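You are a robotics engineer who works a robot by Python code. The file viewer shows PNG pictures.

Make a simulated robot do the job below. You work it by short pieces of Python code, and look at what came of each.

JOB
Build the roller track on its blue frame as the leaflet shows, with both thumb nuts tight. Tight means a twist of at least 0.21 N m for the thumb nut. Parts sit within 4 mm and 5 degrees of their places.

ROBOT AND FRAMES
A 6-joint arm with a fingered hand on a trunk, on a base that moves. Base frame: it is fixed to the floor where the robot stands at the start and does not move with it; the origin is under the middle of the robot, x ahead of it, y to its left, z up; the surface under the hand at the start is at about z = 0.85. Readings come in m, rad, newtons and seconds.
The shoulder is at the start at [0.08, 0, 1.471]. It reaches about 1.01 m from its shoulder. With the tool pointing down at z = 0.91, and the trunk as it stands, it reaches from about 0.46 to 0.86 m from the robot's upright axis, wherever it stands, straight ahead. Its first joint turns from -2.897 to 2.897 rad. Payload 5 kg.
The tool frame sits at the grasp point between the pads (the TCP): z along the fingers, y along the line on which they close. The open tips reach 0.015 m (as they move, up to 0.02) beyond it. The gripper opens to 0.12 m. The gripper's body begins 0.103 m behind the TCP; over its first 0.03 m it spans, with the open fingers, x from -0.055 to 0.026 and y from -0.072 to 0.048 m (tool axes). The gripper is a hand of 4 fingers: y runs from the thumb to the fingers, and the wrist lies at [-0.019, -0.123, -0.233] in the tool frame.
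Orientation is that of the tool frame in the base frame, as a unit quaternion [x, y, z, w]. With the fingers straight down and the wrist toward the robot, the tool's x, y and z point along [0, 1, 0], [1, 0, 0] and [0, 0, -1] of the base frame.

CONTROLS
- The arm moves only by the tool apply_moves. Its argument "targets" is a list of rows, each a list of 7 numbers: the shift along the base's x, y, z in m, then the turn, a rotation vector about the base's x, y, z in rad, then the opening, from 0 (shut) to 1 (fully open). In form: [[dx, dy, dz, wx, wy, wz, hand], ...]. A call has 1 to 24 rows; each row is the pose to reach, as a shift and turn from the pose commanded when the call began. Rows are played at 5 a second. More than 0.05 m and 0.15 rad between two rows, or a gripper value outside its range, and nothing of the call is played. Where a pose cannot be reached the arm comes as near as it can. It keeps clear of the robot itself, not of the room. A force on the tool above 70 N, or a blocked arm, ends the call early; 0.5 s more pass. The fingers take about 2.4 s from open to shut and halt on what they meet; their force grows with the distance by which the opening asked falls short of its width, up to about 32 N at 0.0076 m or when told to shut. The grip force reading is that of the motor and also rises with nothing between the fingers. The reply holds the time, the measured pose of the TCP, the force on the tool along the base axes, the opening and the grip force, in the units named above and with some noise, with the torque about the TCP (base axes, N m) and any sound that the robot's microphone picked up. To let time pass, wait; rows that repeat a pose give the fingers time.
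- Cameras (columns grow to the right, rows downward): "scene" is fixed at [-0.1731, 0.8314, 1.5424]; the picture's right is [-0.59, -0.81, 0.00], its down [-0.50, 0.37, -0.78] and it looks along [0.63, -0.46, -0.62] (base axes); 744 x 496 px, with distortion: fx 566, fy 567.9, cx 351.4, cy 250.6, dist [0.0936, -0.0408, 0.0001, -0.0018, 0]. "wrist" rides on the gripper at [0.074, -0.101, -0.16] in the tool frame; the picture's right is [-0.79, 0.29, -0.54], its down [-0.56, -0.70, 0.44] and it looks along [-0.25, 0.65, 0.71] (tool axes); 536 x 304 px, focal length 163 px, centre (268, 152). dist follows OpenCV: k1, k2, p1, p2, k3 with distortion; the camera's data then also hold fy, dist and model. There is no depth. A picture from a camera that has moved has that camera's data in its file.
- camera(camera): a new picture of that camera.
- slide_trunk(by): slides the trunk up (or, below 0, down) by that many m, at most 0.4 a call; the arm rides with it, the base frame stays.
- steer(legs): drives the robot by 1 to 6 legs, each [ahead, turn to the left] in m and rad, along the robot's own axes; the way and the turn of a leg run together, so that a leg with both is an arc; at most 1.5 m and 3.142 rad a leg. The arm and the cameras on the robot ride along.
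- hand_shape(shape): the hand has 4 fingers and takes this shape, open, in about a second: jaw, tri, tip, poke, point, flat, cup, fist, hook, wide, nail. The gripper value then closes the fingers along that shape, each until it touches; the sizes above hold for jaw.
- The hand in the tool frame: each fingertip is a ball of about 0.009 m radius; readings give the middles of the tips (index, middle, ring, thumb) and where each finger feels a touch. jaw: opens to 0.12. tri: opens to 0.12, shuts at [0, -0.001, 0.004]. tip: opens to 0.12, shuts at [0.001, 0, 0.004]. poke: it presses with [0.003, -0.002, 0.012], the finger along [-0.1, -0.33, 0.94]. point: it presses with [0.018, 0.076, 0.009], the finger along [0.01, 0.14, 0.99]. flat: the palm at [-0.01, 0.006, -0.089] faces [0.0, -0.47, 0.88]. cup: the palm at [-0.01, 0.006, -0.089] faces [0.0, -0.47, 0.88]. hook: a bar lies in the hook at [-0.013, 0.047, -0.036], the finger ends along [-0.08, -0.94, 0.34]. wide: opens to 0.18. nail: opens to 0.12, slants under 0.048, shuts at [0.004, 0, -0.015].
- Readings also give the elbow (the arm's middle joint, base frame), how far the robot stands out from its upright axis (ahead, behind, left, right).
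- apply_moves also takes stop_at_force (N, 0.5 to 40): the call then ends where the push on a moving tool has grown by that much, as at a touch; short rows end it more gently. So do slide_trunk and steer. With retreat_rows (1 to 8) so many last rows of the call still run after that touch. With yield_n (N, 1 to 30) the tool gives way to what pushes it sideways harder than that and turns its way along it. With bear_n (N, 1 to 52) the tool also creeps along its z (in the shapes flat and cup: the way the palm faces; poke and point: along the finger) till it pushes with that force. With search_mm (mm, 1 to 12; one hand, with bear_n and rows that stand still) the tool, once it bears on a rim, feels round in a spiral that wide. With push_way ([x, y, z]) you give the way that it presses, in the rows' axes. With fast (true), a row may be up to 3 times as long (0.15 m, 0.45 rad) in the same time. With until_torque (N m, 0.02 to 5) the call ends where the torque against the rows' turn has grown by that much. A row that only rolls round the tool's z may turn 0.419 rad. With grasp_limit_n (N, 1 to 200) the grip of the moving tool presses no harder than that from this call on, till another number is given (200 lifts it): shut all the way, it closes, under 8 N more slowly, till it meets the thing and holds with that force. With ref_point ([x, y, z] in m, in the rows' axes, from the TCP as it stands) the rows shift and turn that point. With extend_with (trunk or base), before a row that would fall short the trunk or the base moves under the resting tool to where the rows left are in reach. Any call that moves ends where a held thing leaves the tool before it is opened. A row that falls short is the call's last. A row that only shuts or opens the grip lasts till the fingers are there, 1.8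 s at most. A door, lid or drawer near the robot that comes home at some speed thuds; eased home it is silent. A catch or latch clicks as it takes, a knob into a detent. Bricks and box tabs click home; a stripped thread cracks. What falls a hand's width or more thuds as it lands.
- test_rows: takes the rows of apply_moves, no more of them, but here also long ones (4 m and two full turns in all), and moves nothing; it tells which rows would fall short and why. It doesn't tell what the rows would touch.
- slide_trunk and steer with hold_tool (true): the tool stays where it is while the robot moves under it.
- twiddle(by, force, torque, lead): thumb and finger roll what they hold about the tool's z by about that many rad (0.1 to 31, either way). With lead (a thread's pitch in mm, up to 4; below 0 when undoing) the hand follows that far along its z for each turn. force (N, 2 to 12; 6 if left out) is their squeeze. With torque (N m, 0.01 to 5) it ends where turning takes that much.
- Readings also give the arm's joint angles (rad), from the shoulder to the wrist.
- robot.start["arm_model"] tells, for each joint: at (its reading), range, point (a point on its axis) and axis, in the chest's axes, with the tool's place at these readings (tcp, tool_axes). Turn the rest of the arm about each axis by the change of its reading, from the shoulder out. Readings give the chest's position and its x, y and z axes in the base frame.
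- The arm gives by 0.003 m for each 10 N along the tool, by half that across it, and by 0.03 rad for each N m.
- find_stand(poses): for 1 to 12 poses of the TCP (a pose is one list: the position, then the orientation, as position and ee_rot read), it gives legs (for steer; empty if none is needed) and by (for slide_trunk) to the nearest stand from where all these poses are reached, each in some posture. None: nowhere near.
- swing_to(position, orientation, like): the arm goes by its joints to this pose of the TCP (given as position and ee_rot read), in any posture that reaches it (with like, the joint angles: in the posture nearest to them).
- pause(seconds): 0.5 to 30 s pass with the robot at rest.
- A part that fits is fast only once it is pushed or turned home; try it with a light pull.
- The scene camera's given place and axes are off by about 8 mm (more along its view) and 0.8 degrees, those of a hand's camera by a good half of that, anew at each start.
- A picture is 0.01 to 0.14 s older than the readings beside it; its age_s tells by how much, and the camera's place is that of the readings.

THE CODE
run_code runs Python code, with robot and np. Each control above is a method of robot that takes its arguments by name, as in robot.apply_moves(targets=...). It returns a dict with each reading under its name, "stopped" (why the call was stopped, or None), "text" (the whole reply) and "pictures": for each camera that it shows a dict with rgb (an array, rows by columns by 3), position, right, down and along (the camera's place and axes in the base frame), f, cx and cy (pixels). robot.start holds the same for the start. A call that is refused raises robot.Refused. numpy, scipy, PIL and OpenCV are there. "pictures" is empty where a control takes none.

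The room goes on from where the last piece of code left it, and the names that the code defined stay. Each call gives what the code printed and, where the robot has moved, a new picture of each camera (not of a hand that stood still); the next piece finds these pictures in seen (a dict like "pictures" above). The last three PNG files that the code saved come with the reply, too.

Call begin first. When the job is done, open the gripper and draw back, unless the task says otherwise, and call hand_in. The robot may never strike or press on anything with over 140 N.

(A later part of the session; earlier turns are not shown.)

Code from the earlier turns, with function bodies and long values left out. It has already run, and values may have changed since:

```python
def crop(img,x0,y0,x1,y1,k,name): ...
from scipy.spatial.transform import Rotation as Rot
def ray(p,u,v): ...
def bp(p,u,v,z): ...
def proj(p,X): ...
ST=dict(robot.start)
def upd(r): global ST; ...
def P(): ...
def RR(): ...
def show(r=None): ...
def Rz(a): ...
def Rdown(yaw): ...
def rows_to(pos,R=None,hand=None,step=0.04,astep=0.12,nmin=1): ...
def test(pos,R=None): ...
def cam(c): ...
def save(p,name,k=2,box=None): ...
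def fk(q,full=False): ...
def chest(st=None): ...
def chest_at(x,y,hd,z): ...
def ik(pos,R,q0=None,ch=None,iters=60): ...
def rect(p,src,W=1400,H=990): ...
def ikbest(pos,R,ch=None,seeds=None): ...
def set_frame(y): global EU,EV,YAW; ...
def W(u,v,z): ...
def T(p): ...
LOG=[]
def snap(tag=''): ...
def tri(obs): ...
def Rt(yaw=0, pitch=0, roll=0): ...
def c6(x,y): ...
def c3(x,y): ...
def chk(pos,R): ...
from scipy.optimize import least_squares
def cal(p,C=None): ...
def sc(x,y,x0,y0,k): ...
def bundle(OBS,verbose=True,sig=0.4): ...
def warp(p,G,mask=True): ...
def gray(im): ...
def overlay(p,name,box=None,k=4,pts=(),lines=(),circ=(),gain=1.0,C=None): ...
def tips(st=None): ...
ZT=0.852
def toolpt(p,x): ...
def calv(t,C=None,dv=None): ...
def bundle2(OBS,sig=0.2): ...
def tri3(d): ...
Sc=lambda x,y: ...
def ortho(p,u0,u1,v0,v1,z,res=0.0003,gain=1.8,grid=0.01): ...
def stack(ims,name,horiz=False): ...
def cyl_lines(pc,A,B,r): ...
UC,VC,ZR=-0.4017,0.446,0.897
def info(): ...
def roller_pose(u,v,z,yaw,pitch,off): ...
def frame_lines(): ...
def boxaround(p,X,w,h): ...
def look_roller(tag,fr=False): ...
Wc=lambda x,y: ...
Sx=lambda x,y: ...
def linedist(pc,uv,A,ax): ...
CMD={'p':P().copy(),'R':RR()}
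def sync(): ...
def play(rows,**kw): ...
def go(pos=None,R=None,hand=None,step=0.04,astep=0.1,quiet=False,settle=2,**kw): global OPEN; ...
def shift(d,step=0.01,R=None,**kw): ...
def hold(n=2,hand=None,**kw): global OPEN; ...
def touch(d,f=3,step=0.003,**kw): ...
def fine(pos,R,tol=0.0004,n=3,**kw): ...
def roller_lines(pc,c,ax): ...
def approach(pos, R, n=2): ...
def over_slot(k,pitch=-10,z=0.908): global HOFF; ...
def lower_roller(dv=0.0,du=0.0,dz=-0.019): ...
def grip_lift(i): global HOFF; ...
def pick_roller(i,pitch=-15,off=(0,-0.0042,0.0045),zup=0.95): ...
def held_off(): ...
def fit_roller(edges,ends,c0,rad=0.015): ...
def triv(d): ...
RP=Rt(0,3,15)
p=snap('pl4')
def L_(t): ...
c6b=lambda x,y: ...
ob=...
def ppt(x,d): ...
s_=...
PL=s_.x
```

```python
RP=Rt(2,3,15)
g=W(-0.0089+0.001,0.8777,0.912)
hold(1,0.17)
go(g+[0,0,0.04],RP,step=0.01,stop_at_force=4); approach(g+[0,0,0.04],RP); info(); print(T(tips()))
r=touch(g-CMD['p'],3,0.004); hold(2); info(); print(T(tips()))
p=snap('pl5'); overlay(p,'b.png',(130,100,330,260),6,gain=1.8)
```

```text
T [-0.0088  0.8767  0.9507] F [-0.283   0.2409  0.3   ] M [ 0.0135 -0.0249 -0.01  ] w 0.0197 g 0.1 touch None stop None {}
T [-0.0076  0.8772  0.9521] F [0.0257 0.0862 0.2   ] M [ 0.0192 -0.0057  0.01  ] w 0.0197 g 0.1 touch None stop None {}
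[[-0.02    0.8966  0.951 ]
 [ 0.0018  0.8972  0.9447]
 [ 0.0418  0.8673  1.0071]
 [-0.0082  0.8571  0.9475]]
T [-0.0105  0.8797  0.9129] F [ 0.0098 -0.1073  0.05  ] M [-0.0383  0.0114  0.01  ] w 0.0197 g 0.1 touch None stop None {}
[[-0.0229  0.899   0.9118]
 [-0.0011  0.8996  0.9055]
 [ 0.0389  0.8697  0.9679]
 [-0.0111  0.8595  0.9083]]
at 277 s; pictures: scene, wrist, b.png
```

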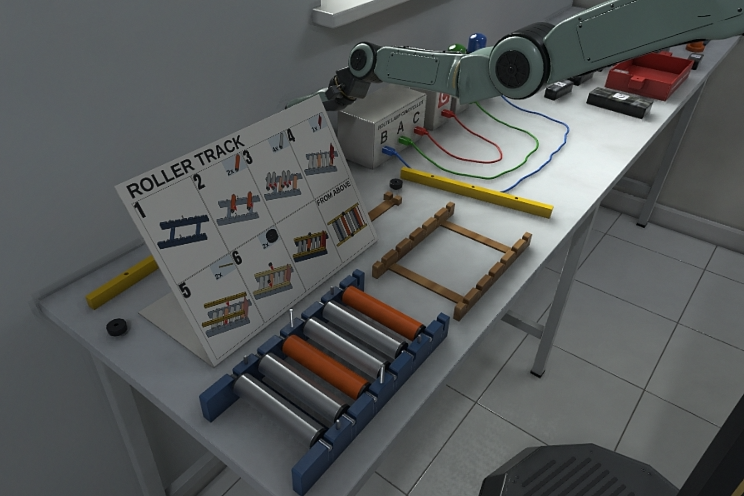

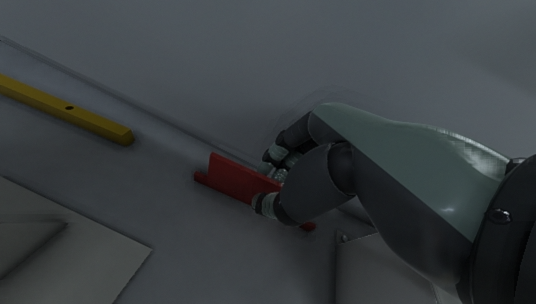

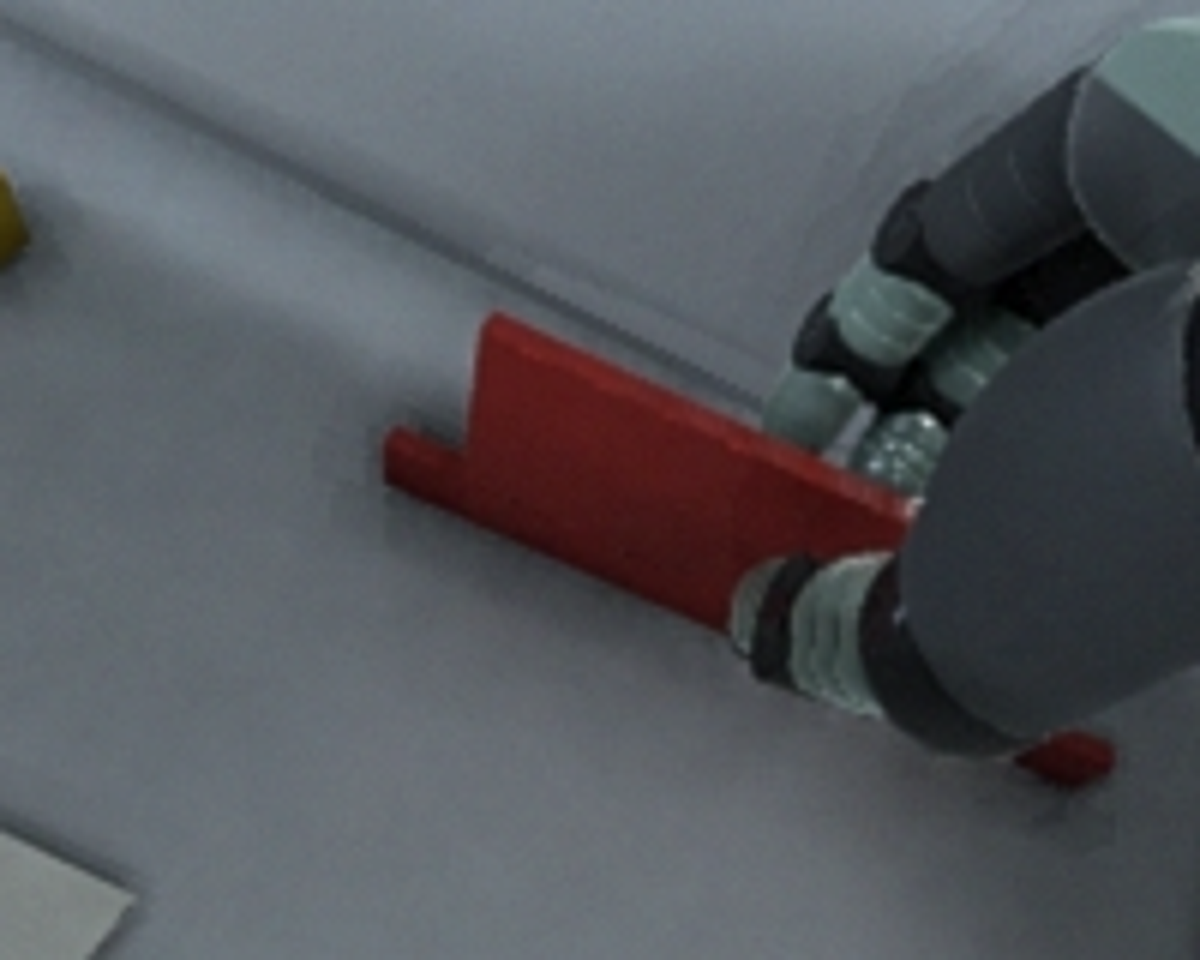

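```python
shift(W(0.0015,-0.0015,-0.002),step=0.002); hold(2); info()
hold(1,0.0,grasp_limit_n=22); hold(4); info(); print(ST['fingertips'])
PG=dict(pos=P(),R=RR())
p=snap('pl6'); overlay(p,'a.png',(130,100,330,260),6,gain=1.8)
shift([0,0,0.03],step=0.006); hold(3); info()
p=snap('pl7'); overlay(p,'b.png',(130,100,330,260),6,gain=1.8)
```

```text
T [-0.0081  0.8757  0.9115] F [-0.1111  0.0123  0.21  ] M [-0.0029 -0.0096 -0.01  ] w 0.0197 g 0.1 touch None stop None {}
T [-0.0081  0.8756  0.9114] F [ 0.2292 -0.1414  0.03  ] M [ 0.0259 -0.0182  0.02  ] w 0.0197 g 0.1 touch None stop None {}
T [-0.0087  0.8768  0.9098] F [-0.189   0.1711 -0.02  ] M [ 0.0096 -0.0029 -0.02  ] w 0.0003 g 22.3 touch [[0.0108, 0.0037, 0.0044], [-0.0114, 0.0034, 0.0031], None, [0.0004, -0.0018, 0.0045]] stop None {}
[[0.0104, 0.0104, 0.0048], [-0.0106, 0.0094, 0.0056], [-0.0323, -0.0054, -0.078], [0.0001, -0.008, 0.0039]]
T [-0.0081  0.8773  0.9396] F [-0.1715  0.0198 -2.11  ] M [ 0.023  -0.0277  0.    ] w 0.0003 g 21.3 touch [[0.0107, 0.0043, 0.0038], [-0.0114, 0.0041, 0.0048], None, [-0.0007, -0.0021, 0.0041]] stop None {}
T [-0.0082  0.8774  0.9396] F [ 0.0405 -0.179  -2.    ] M [0.0029 0.0096 0.02  ] w 0.0003 g 22.3 touch [[0.0115, 0.0041, 0.0038], [-0.0114, 0.0037, 0.0042], None, [0.0004, -0.0029, 0.0047]] stop None {}
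at 284 s; pictures: scene, wrist, a.png, b.png
```

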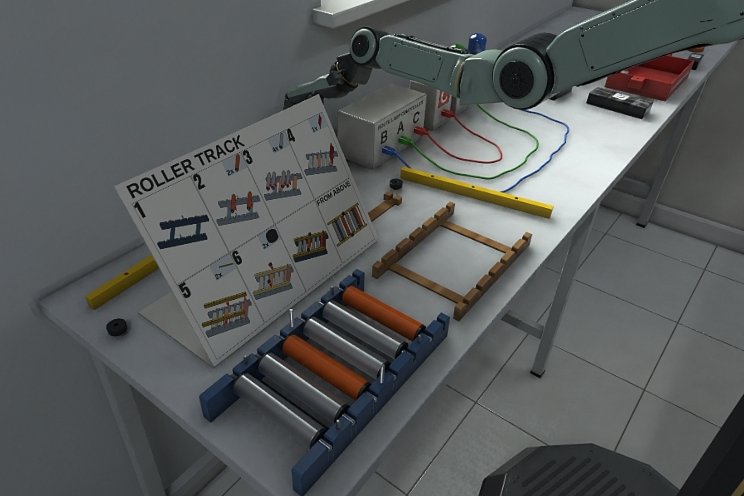

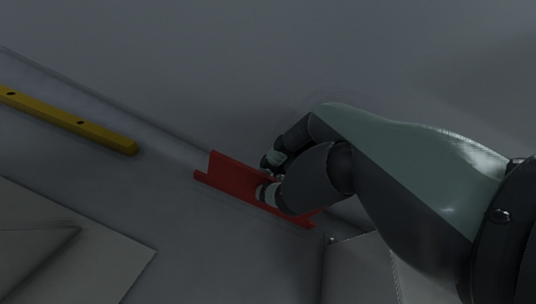

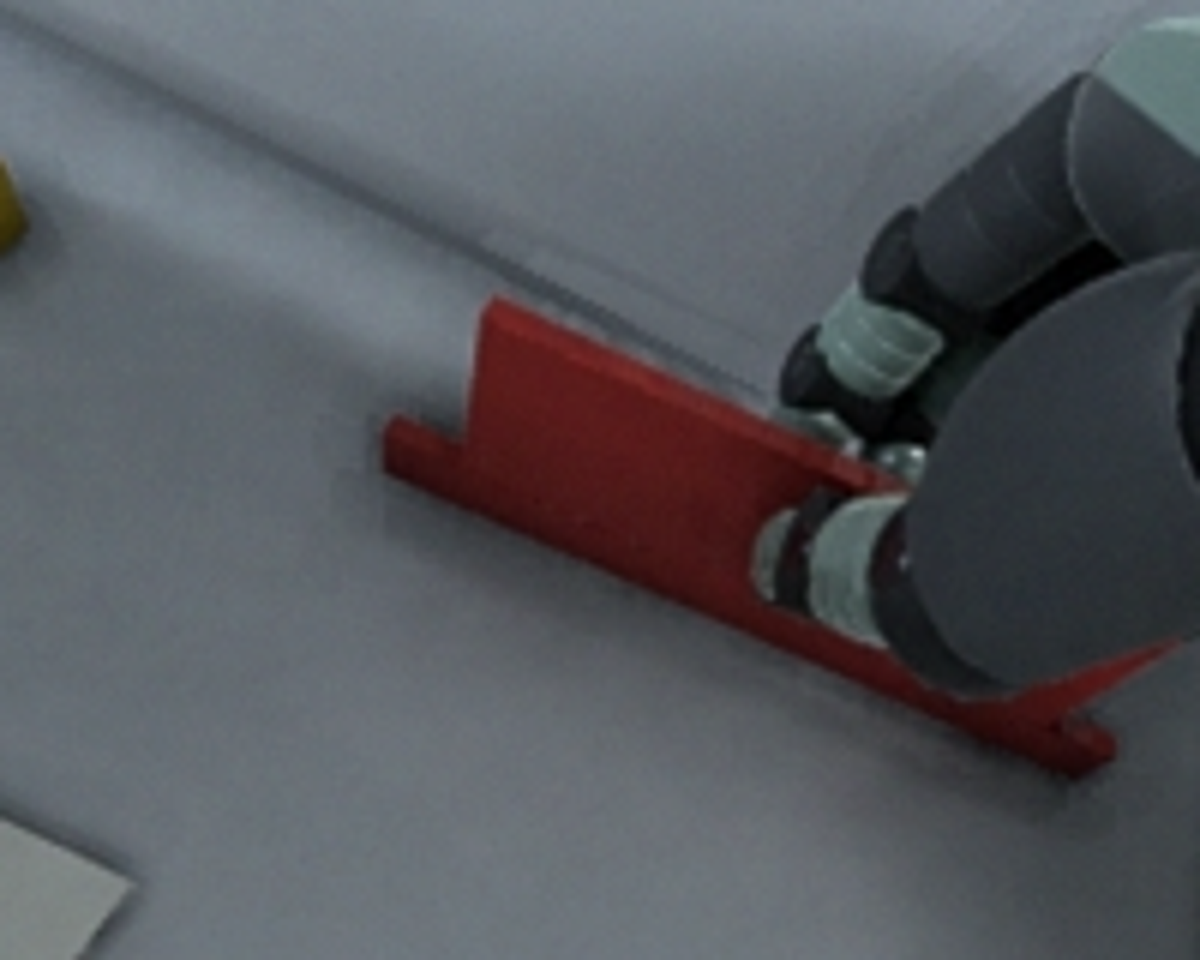

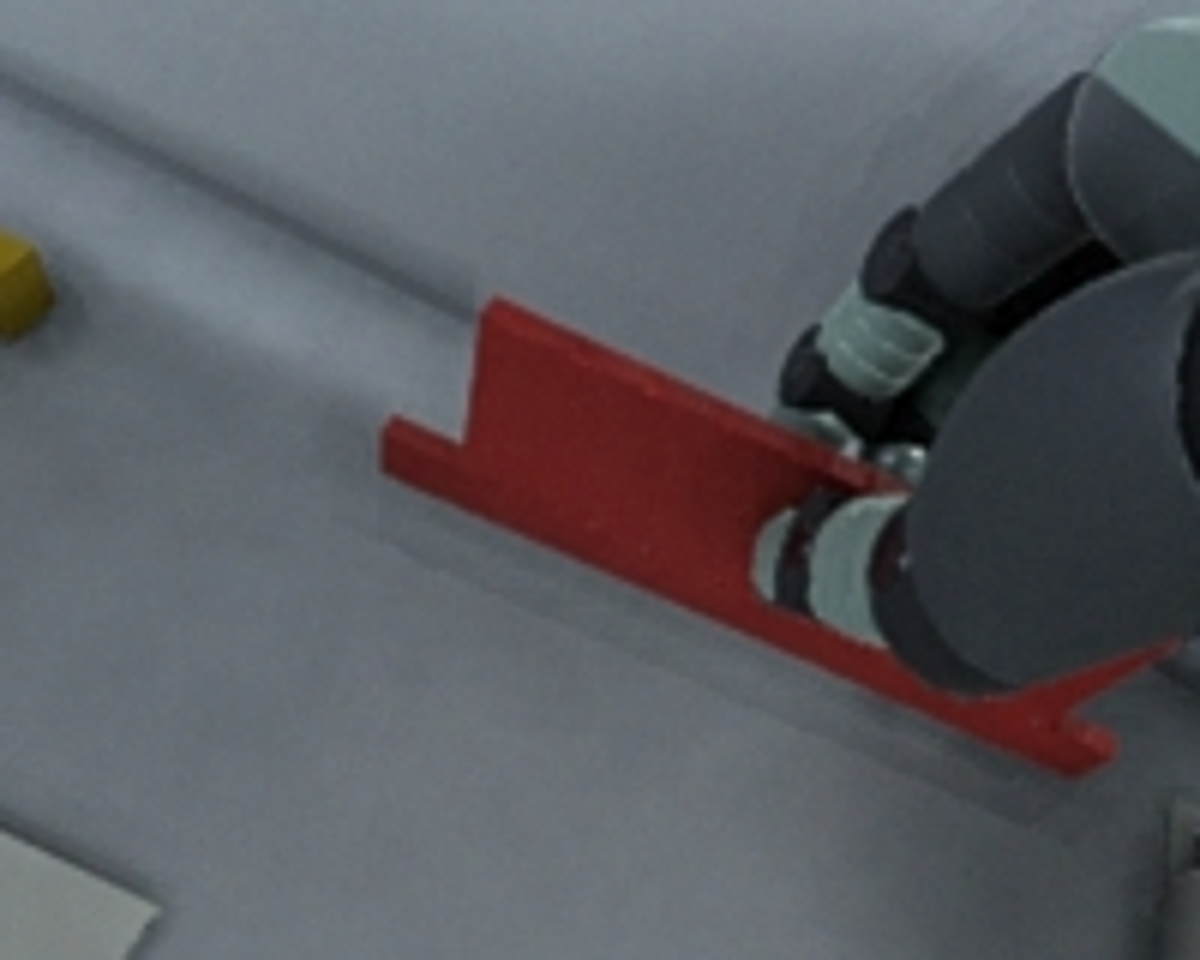

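```python
Hh,hh,topw,tabw,th=0.0733,0.0156,0.0738,0.0927,0.0056
def plocal(d): return np.array([d[0]*(topw if d[1]=='top' else tabw),d[2]*th/2,{0:0,'H':Hh,'h':hh}[d[3]]])
# plate frame: x along the plate (+u on the table), y away from the thumb, z up; origin bottom centre
Rpl=Rot.from_matrix(np.array([EU,EV,[0,0,1]]).T)*Rot.from_rotvec([0,0,PL[2]])
PH={'t':PG['R'].inv().apply(W(PL[0],PL[1],PL[8])-PG['pos']),'R':PG['R'].inv()*Rpl}
def fit_plate(obs,sp=0.002,sr=0.03):
    def res(x):
        Rl=PH['R']*Rot.from_rotvec(x[3:]); t=PH['t']+x[:3]; out=[]
        for p_,pos,R,uv,d in obs: out+=list((proj(cal(p_),pos+R.apply(t+Rl.apply(plocal(d))))[0]-uv)/0.4)
        return np.r_[out,x[:3]/sp,x[3:]/sr]
    s_=least_squares(res,np.zeros(6),x_scale=0.01); x=s_.x; print('dx',x,'res',np.round(s_.fun[:-6],1))
    PH['R']=PH['R']*Rot.from_rotvec(x[3:]); PH['t']=PH['t']+x[:3]
p=LOG[-1]
fit_plate([(p,p['pos'],p['R'],c6(*xy),d) for xy,d in [((381,468),(-1,'tab',-1,0)),((394,412),(-1,'tab',1,'h')),((497,293),(-1,'top',1,'H')),((482,316),(-1,'top',-1,'H')),((1073,781),(1,'tab',-1,0)),((1118,737),(1,'tab',1,'h')),((1183,640),(1,'top',1,'H'))]])
def plate_now():
    return P()+RR().apply(PH['t']),RR()*PH['R']
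c,Rq=plate_now(); print(T(c),T(Rq.as_matrix().T))
go(W(0.01,0.87,1.06),RP,step=0.025,quiet=True)
go(W(0.045,0.84,1.06),RP,step=0.025,quiet=True)
go(W(0.045,0.60,1.06),RP,step=0.03)
r=upd(robot.slide_trunk(by=0.12,hold_tool=True)); hold(2); sync(); info()
```

```text
dx [ 0.0008 -0.0012 -0.0015  0.0267  0.0219  0.0004] res [ 0.3 -2.3  1.  -0.4 -0.4  2.1 -0.8  1.2  0.1  0.4 -3.3  2.9  2.8 -3.9]
[-0.0087  0.8769  0.8843] [[ 0.9991  0.036  -0.0219]
 [-0.0354  0.999   0.0267]
 [ 0.0228 -0.0259  0.9994]]
T [0.0435 0.5996 1.0592] F [-0.0602 -0.0968 -1.71  ] M [0.0057 0.0192 0.02  ] w 0.0001 g 21.8 touch [[0.011, 0.0038, 0.0043], [-0.011, 0.0041, 0.004], None, [-0.0002, -0.0024, 0.0044]] stop None {}
T [0.0432 0.6017 1.0588] F [-0.1226 -0.0261 -1.9   ] M [0.0316 0.001  0.    ] w 0.0001 g 22.3 touch [[0.0114, 0.0037, 0.0031], [-0.0113, 0.0034, 0.0042], None, [-0.0002, -0.0011, 0.004]] stop None {}
at 293 s; pictures: scene, wrist
```

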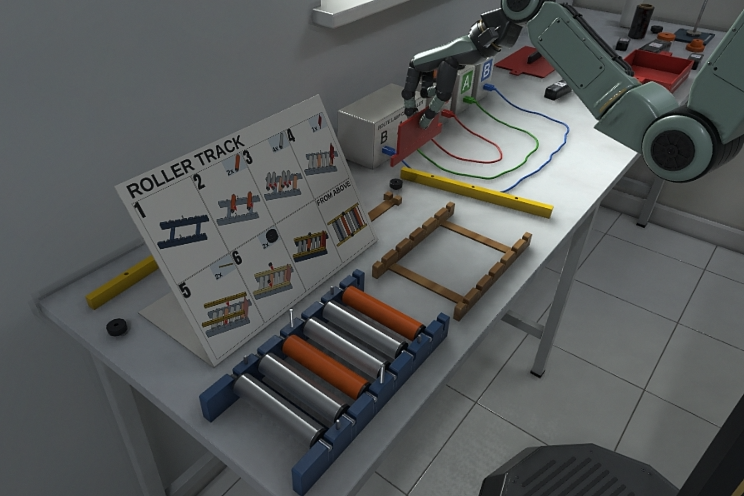

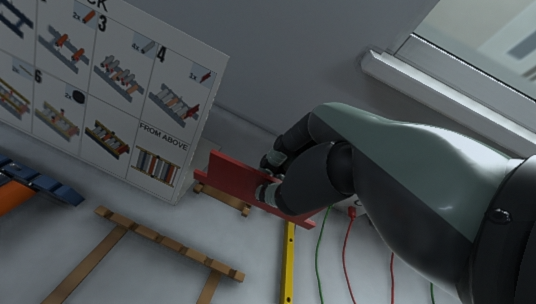

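```python
PH={'t':PG['R'].inv().apply(W(PL[0],PL[1],PL[8])-PG['pos']),'R':PG['R'].inv()*Rpl}
RT_=Rot.from_matrix(np.array([EU,EV,[0,0,1]]).T)
def plate_goal(u,v,z,yaw=90):
    R=RT_*Rz(yaw)*PH['R'].inv(); return W(u,v,z)-R.apply(PH['t']),R
USL=-0.245
for z in (0.88,0.93): print(chk(*plate_goal(USL,VC,z)))
print(chk(*plate_goal(-0.1,0.44,0.93,45)))
go(*plate_goal(0.0,0.46,0.94,10),step=0.03,quiet=True)
go(*plate_goal(-0.12,0.44,0.93,50),step=0.03,astep=0.07,quiet=True)
go(*plate_goal(USL,VC,0.93),step=0.03,astep=0.07,quiet=True); hold(2); sync()
go(*plate_goal(USL,VC,0.908),step=0.008,quiet=True); approach(*plate_goal(USL,VC,0.908)); info()
def plate_lines():
    c,Rq=plate_now(); L=[]
    for sd in (-1,1):
        pts=[(-1,'tab',sd,0),(1,'tab',sd,0),(1,'tab',sd,'h'),(1,'top',sd,'h'),(1,'top',sd,'H'),(-1,'top',sd,'H'),(-1,'top',sd,'h'),(-1,'tab',sd,'h'),(-1,'tab',sd,0)]
        L.append([c+Rq.apply(plocal(d)) for d in pts])
    return L
p=snap('pl8'); s=cam('scene'); S8=s
overlay(p,'a.png',(160,120,340,260),7,gain=1.8,lines=plate_lines()[:1])
overlay(s,'b.png',(335,215,465,345),9,gain=1.6,lines=plate_lines()[1:])
overlay(s,'c.png',(335,215,465,345),9,gain=1.6)
```

```text
(np.float64(0.37), array([-0.0134,  0.1981,  1.1666]), array([-0.1103,  0.5258,  1.1502]))
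(np.float64(0.26), array([-0.0137,  0.1993,  1.167 ]), array([-0.1103,  0.5258,  1.2002]))
(np.float64(0.48), array([0.0216, 0.0647, 1.1465]), array([0.0517, 0.4011, 1.2002]))
T [-0.2431  0.4468  0.9638] F [-0.1347  0.3532 -1.58  ] M [0.0345 0.0106 0.01  ] w 0.0 g 22.3 touch [[0.0131, 0.005, 0.0043], [-0.0107, 0.0029, 0.0037], None, [0.0012, -0.0024, 0.0046]] stop None {}
at 308 s; pictures: scene, wrist, a.png, b.png, c.png
```

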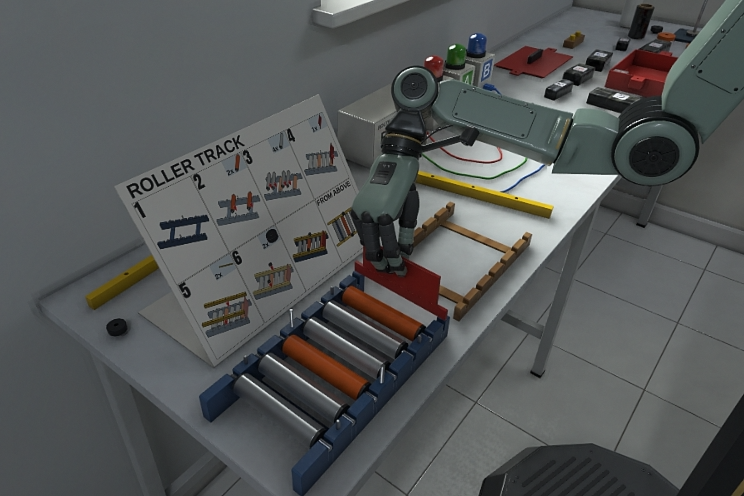

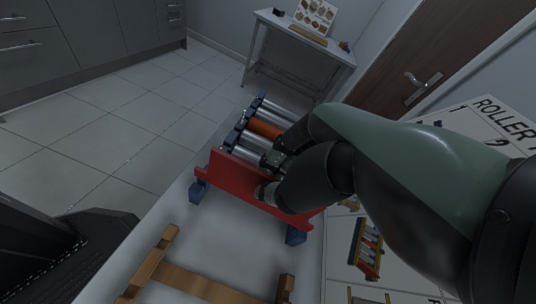

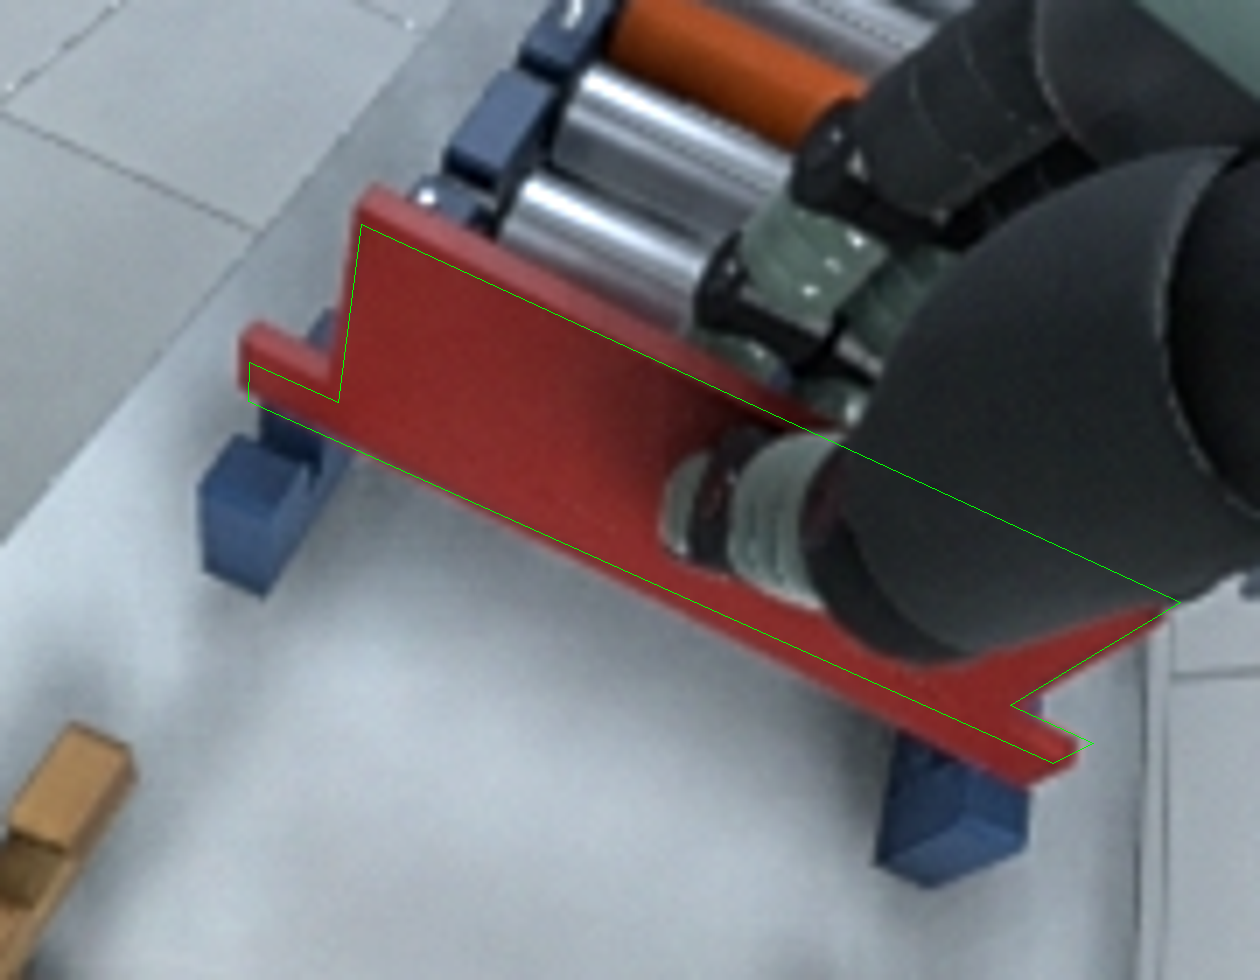

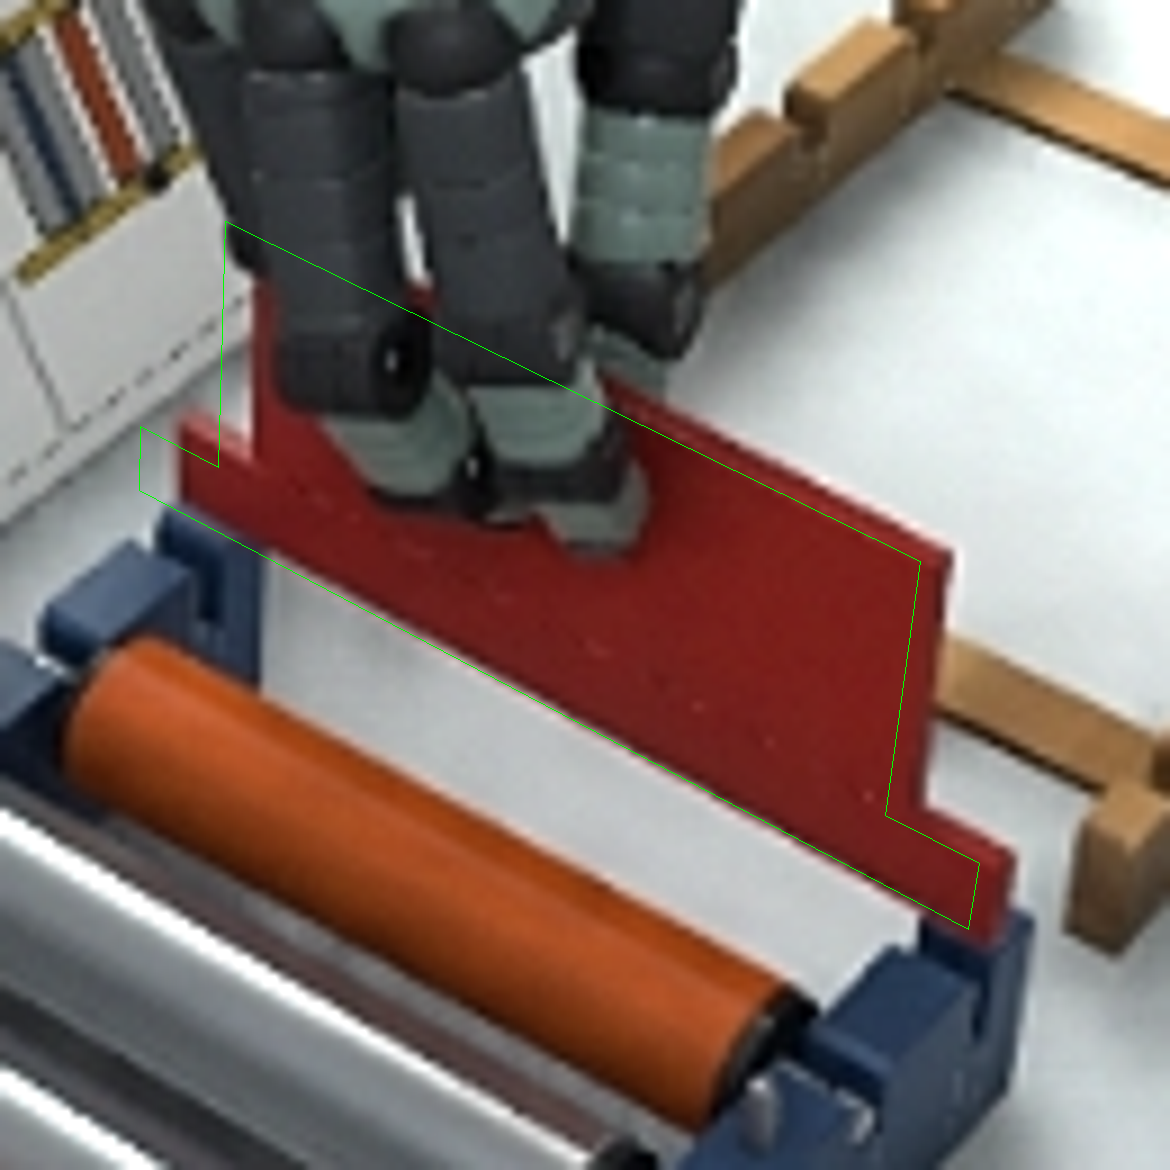

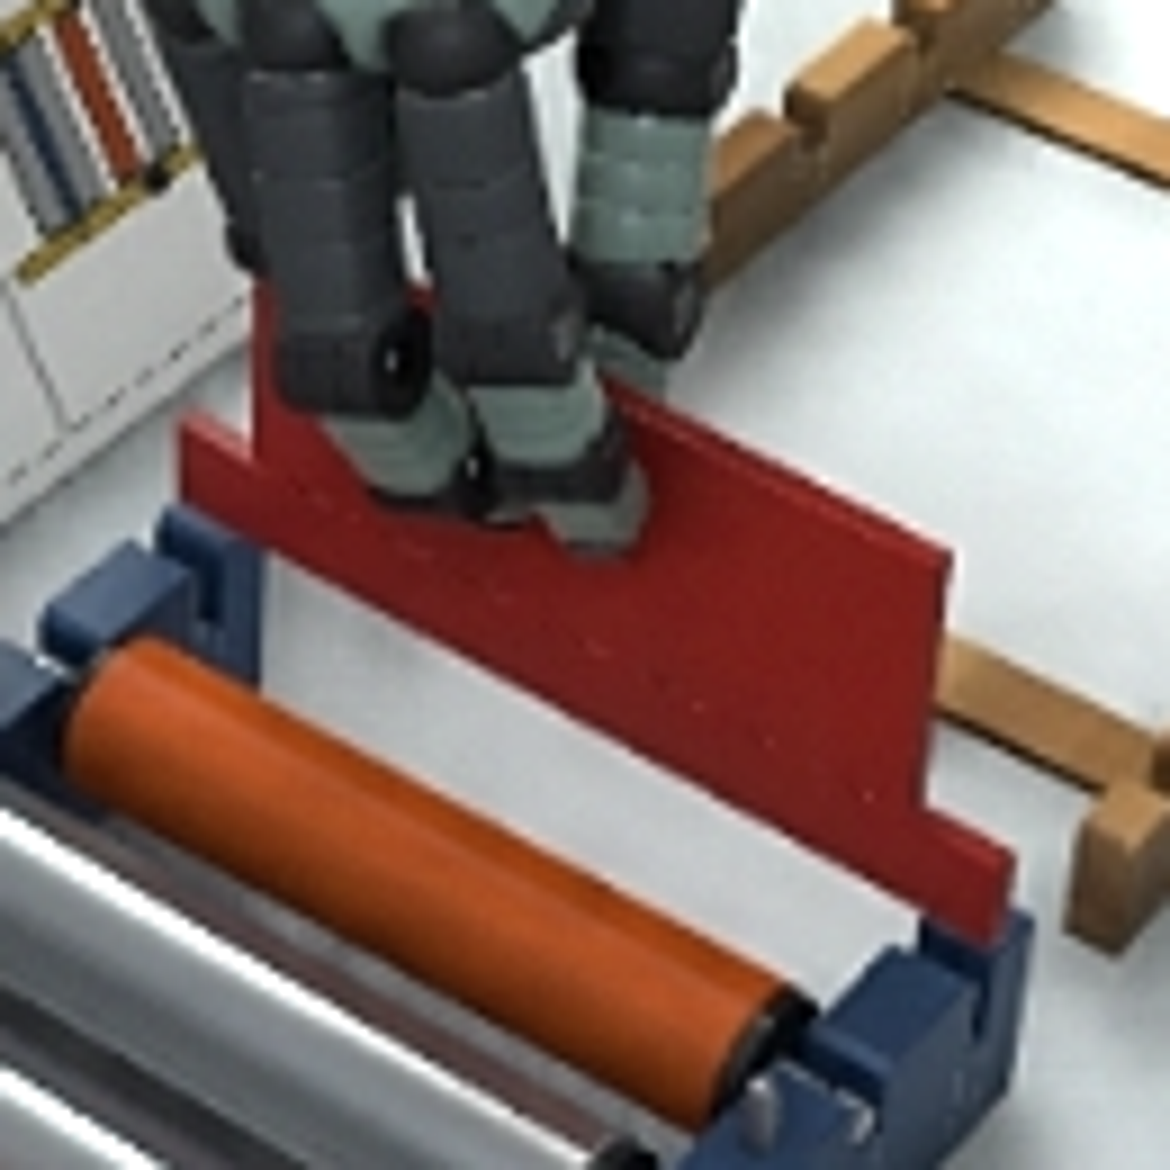

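```python
p=LOG[-1]
S9=lambda x,y: sc(x,y,335,215,9); W7=lambda x,y: sc(x,y,160,120,7)
obs=[(S8,p['pos'],p['R'],S9(*xy),d) for xy,d in [((180,502),(1,'tab',1,0)),((178,428),(1,'tab',1,'h')),((194,410),(1,'tab',-1,'h')),((988,951),(-1,'tab',1,0)),((1019,857),(-1,'tab',-1,'h')),((955,552),(-1,'top',-1,'H')),((924,806),(-1,'top',-1,'h'))]]
obs+=[(p,p['pos'],p['R'],W7(*xy),d) for xy,d in [((237,387),(-1,'tab',-1,0)),((256,321),(-1,'tab',1,'h')),((374,183),(-1,'top',1,'H')),((356,208),(-1,'top',-1,'H')),((1028,789),(1,'tab',-1,0)),((1083,742),(1,'tab',1,'h'))]]
def resf(x):
    global Hh,hh,topw,tabw,th
    Hh,hh,topw,tabw,th=x[6:]
    Rl=PH['R']*Rot.from_rotvec(x[3:6]); t=PH['t']+x[:3]
    return np.concatenate([(proj(cal(p_),pos+R.apply(t+Rl.apply(plocal(d))))[0]-uv) for p_,pos,R,uv,d in obs])
s_=least_squares(resf,np.r_[np.zeros(6),Hh,hh,topw,tabw,th],x_scale=0.01); x=s_.x; resf(x); print(x,np.round(s_.fun,1))
PH['R']=PH['R']*Rot.from_rotvec(x[3:6]); PH['t']=PH['t']+x[:3]
c,Rq=plate_now(); print(T(c),T(Rq.as_matrix().T))
go(*plate_goal(USL,VC,0.906),step=0.004,quiet=True); approach(*plate_goal(USL,VC,0.906)); info()
p=snap('pl9'); s=cam('scene'); S8=s
c,Rq=plate_now(); print(T(c),T(Rq.as_matrix().T))
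overlay(p,'a.png',(160,120,340,260),7,gain=1.8,lines=plate_lines()[:1]+frame_lines())
overlay(s,'b.png',(335,215,465,345),9,gain=1.6,lines=plate_lines()[1:]+frame_lines())
```

```text
[ 0.0033 -0.0024  0.0033 -0.0091  0.0178 -0.0439  0.0755  0.0183  0.0738  0.0932  0.0057] [-0.7 -0.5 -0.5 -0.5 -0.1 -0.1 -0.4 -0.1 -0.7 -0.2 -0.8 -0.1 -0.6 -0.2 -0.6  0.1 -0.4 -0.2 -0.4  0.1 -0.6 -0.3 -0.4  0.3 -1.1 -0.1]
[-0.2418  0.4427  0.9045] [[ 0.05    0.9986 -0.0142]
 [-0.9987  0.0499 -0.0084]
 [-0.0076  0.0146  0.9999]]
T [-0.2469  0.4491  0.9656] F [ 0.3467  0.0427 -1.68  ] M [-0.0029 -0.0096 -0.01  ] w 0.0 g 21.8 touch [[0.0124, 0.0045, 0.004], [-0.0101, 0.0035, 0.004], None, [0.0005, -0.0019, 0.0044]] stop None {}
[-0.2459  0.4459  0.9062] [[ 0.0004  1.     -0.0009]
 [-1.      0.0004  0.0008]
 [ 0.0008  0.0009  1.    ]]
at 312 s; pictures: scene, wrist, a.png, b.png
```

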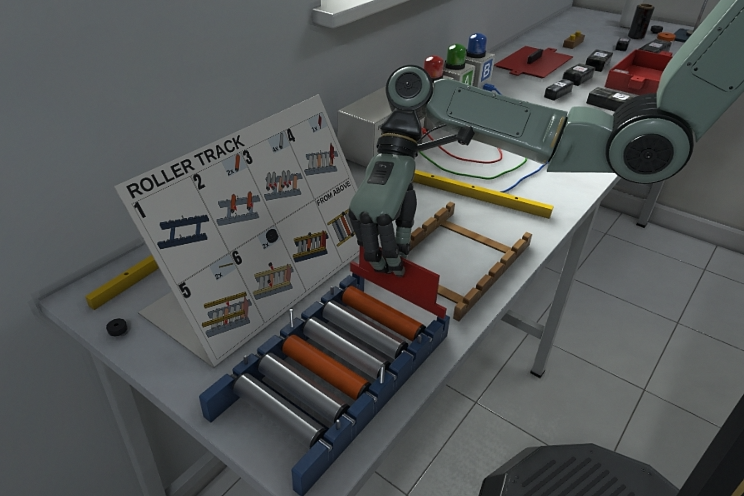

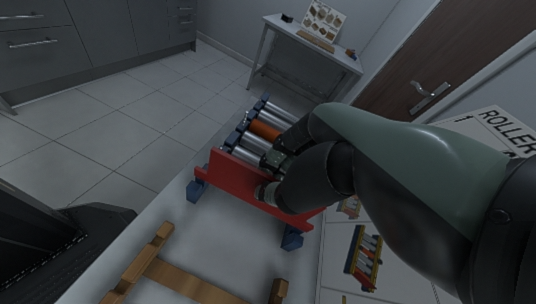

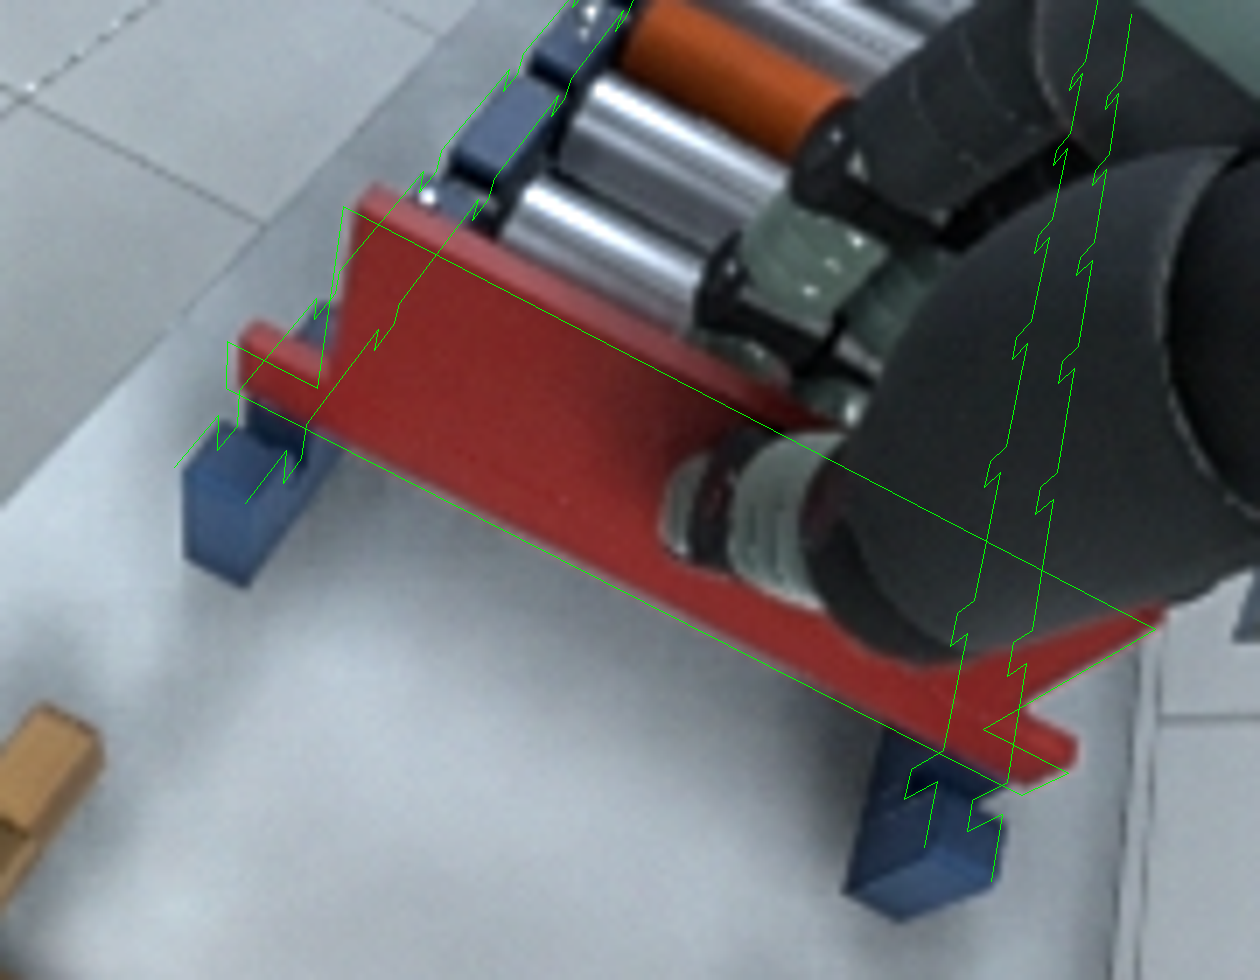

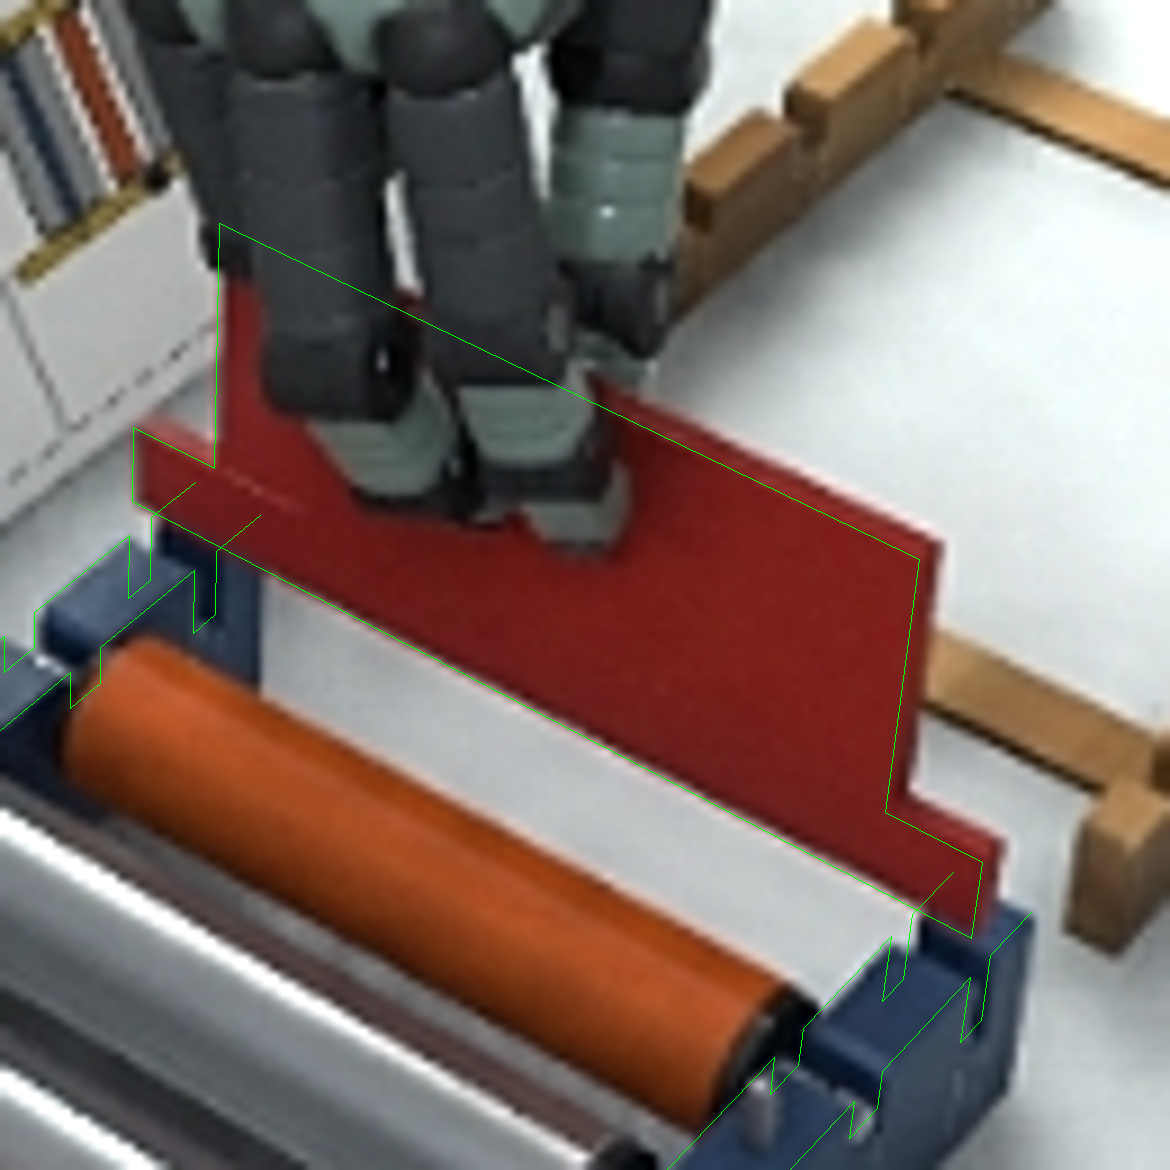

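```python
shift(W(0.0007,0,0),quiet=True)
r=touch([0,0,-0.028],4,0.0015); hold(3); info()
c,Rq=plate_now(); print(T(c),T(Rq.as_matrix().T))
p=snap('pl10'); s=cam('scene')
overlay(p,'a.png',(160,120,340,260),7,gain=1.8)
overlay(s,'b.png',(335,225,465,355),9,gain=1.6)
```

```text
T [-0.2451  0.4488  0.9382] F [ 0.555  -0.2385 -1.72  ] M [ 0.0546 -0.0267  0.02  ] w 0.0 g 22.7 touch [[0.0131, 0.0042, 0.0046], [-0.0095, 0.0035, 0.0047], None, [0.0018, -0.0024, 0.0042]] stop None {}
[-0.2441  0.4457  0.8788] [[ 0.0007  1.     -0.0006]
 [-1.      0.0007  0.0007]
 [ 0.0007  0.0006  1.    ]]
at 318 s; pictures: scene, wrist, a.png, b.png
```

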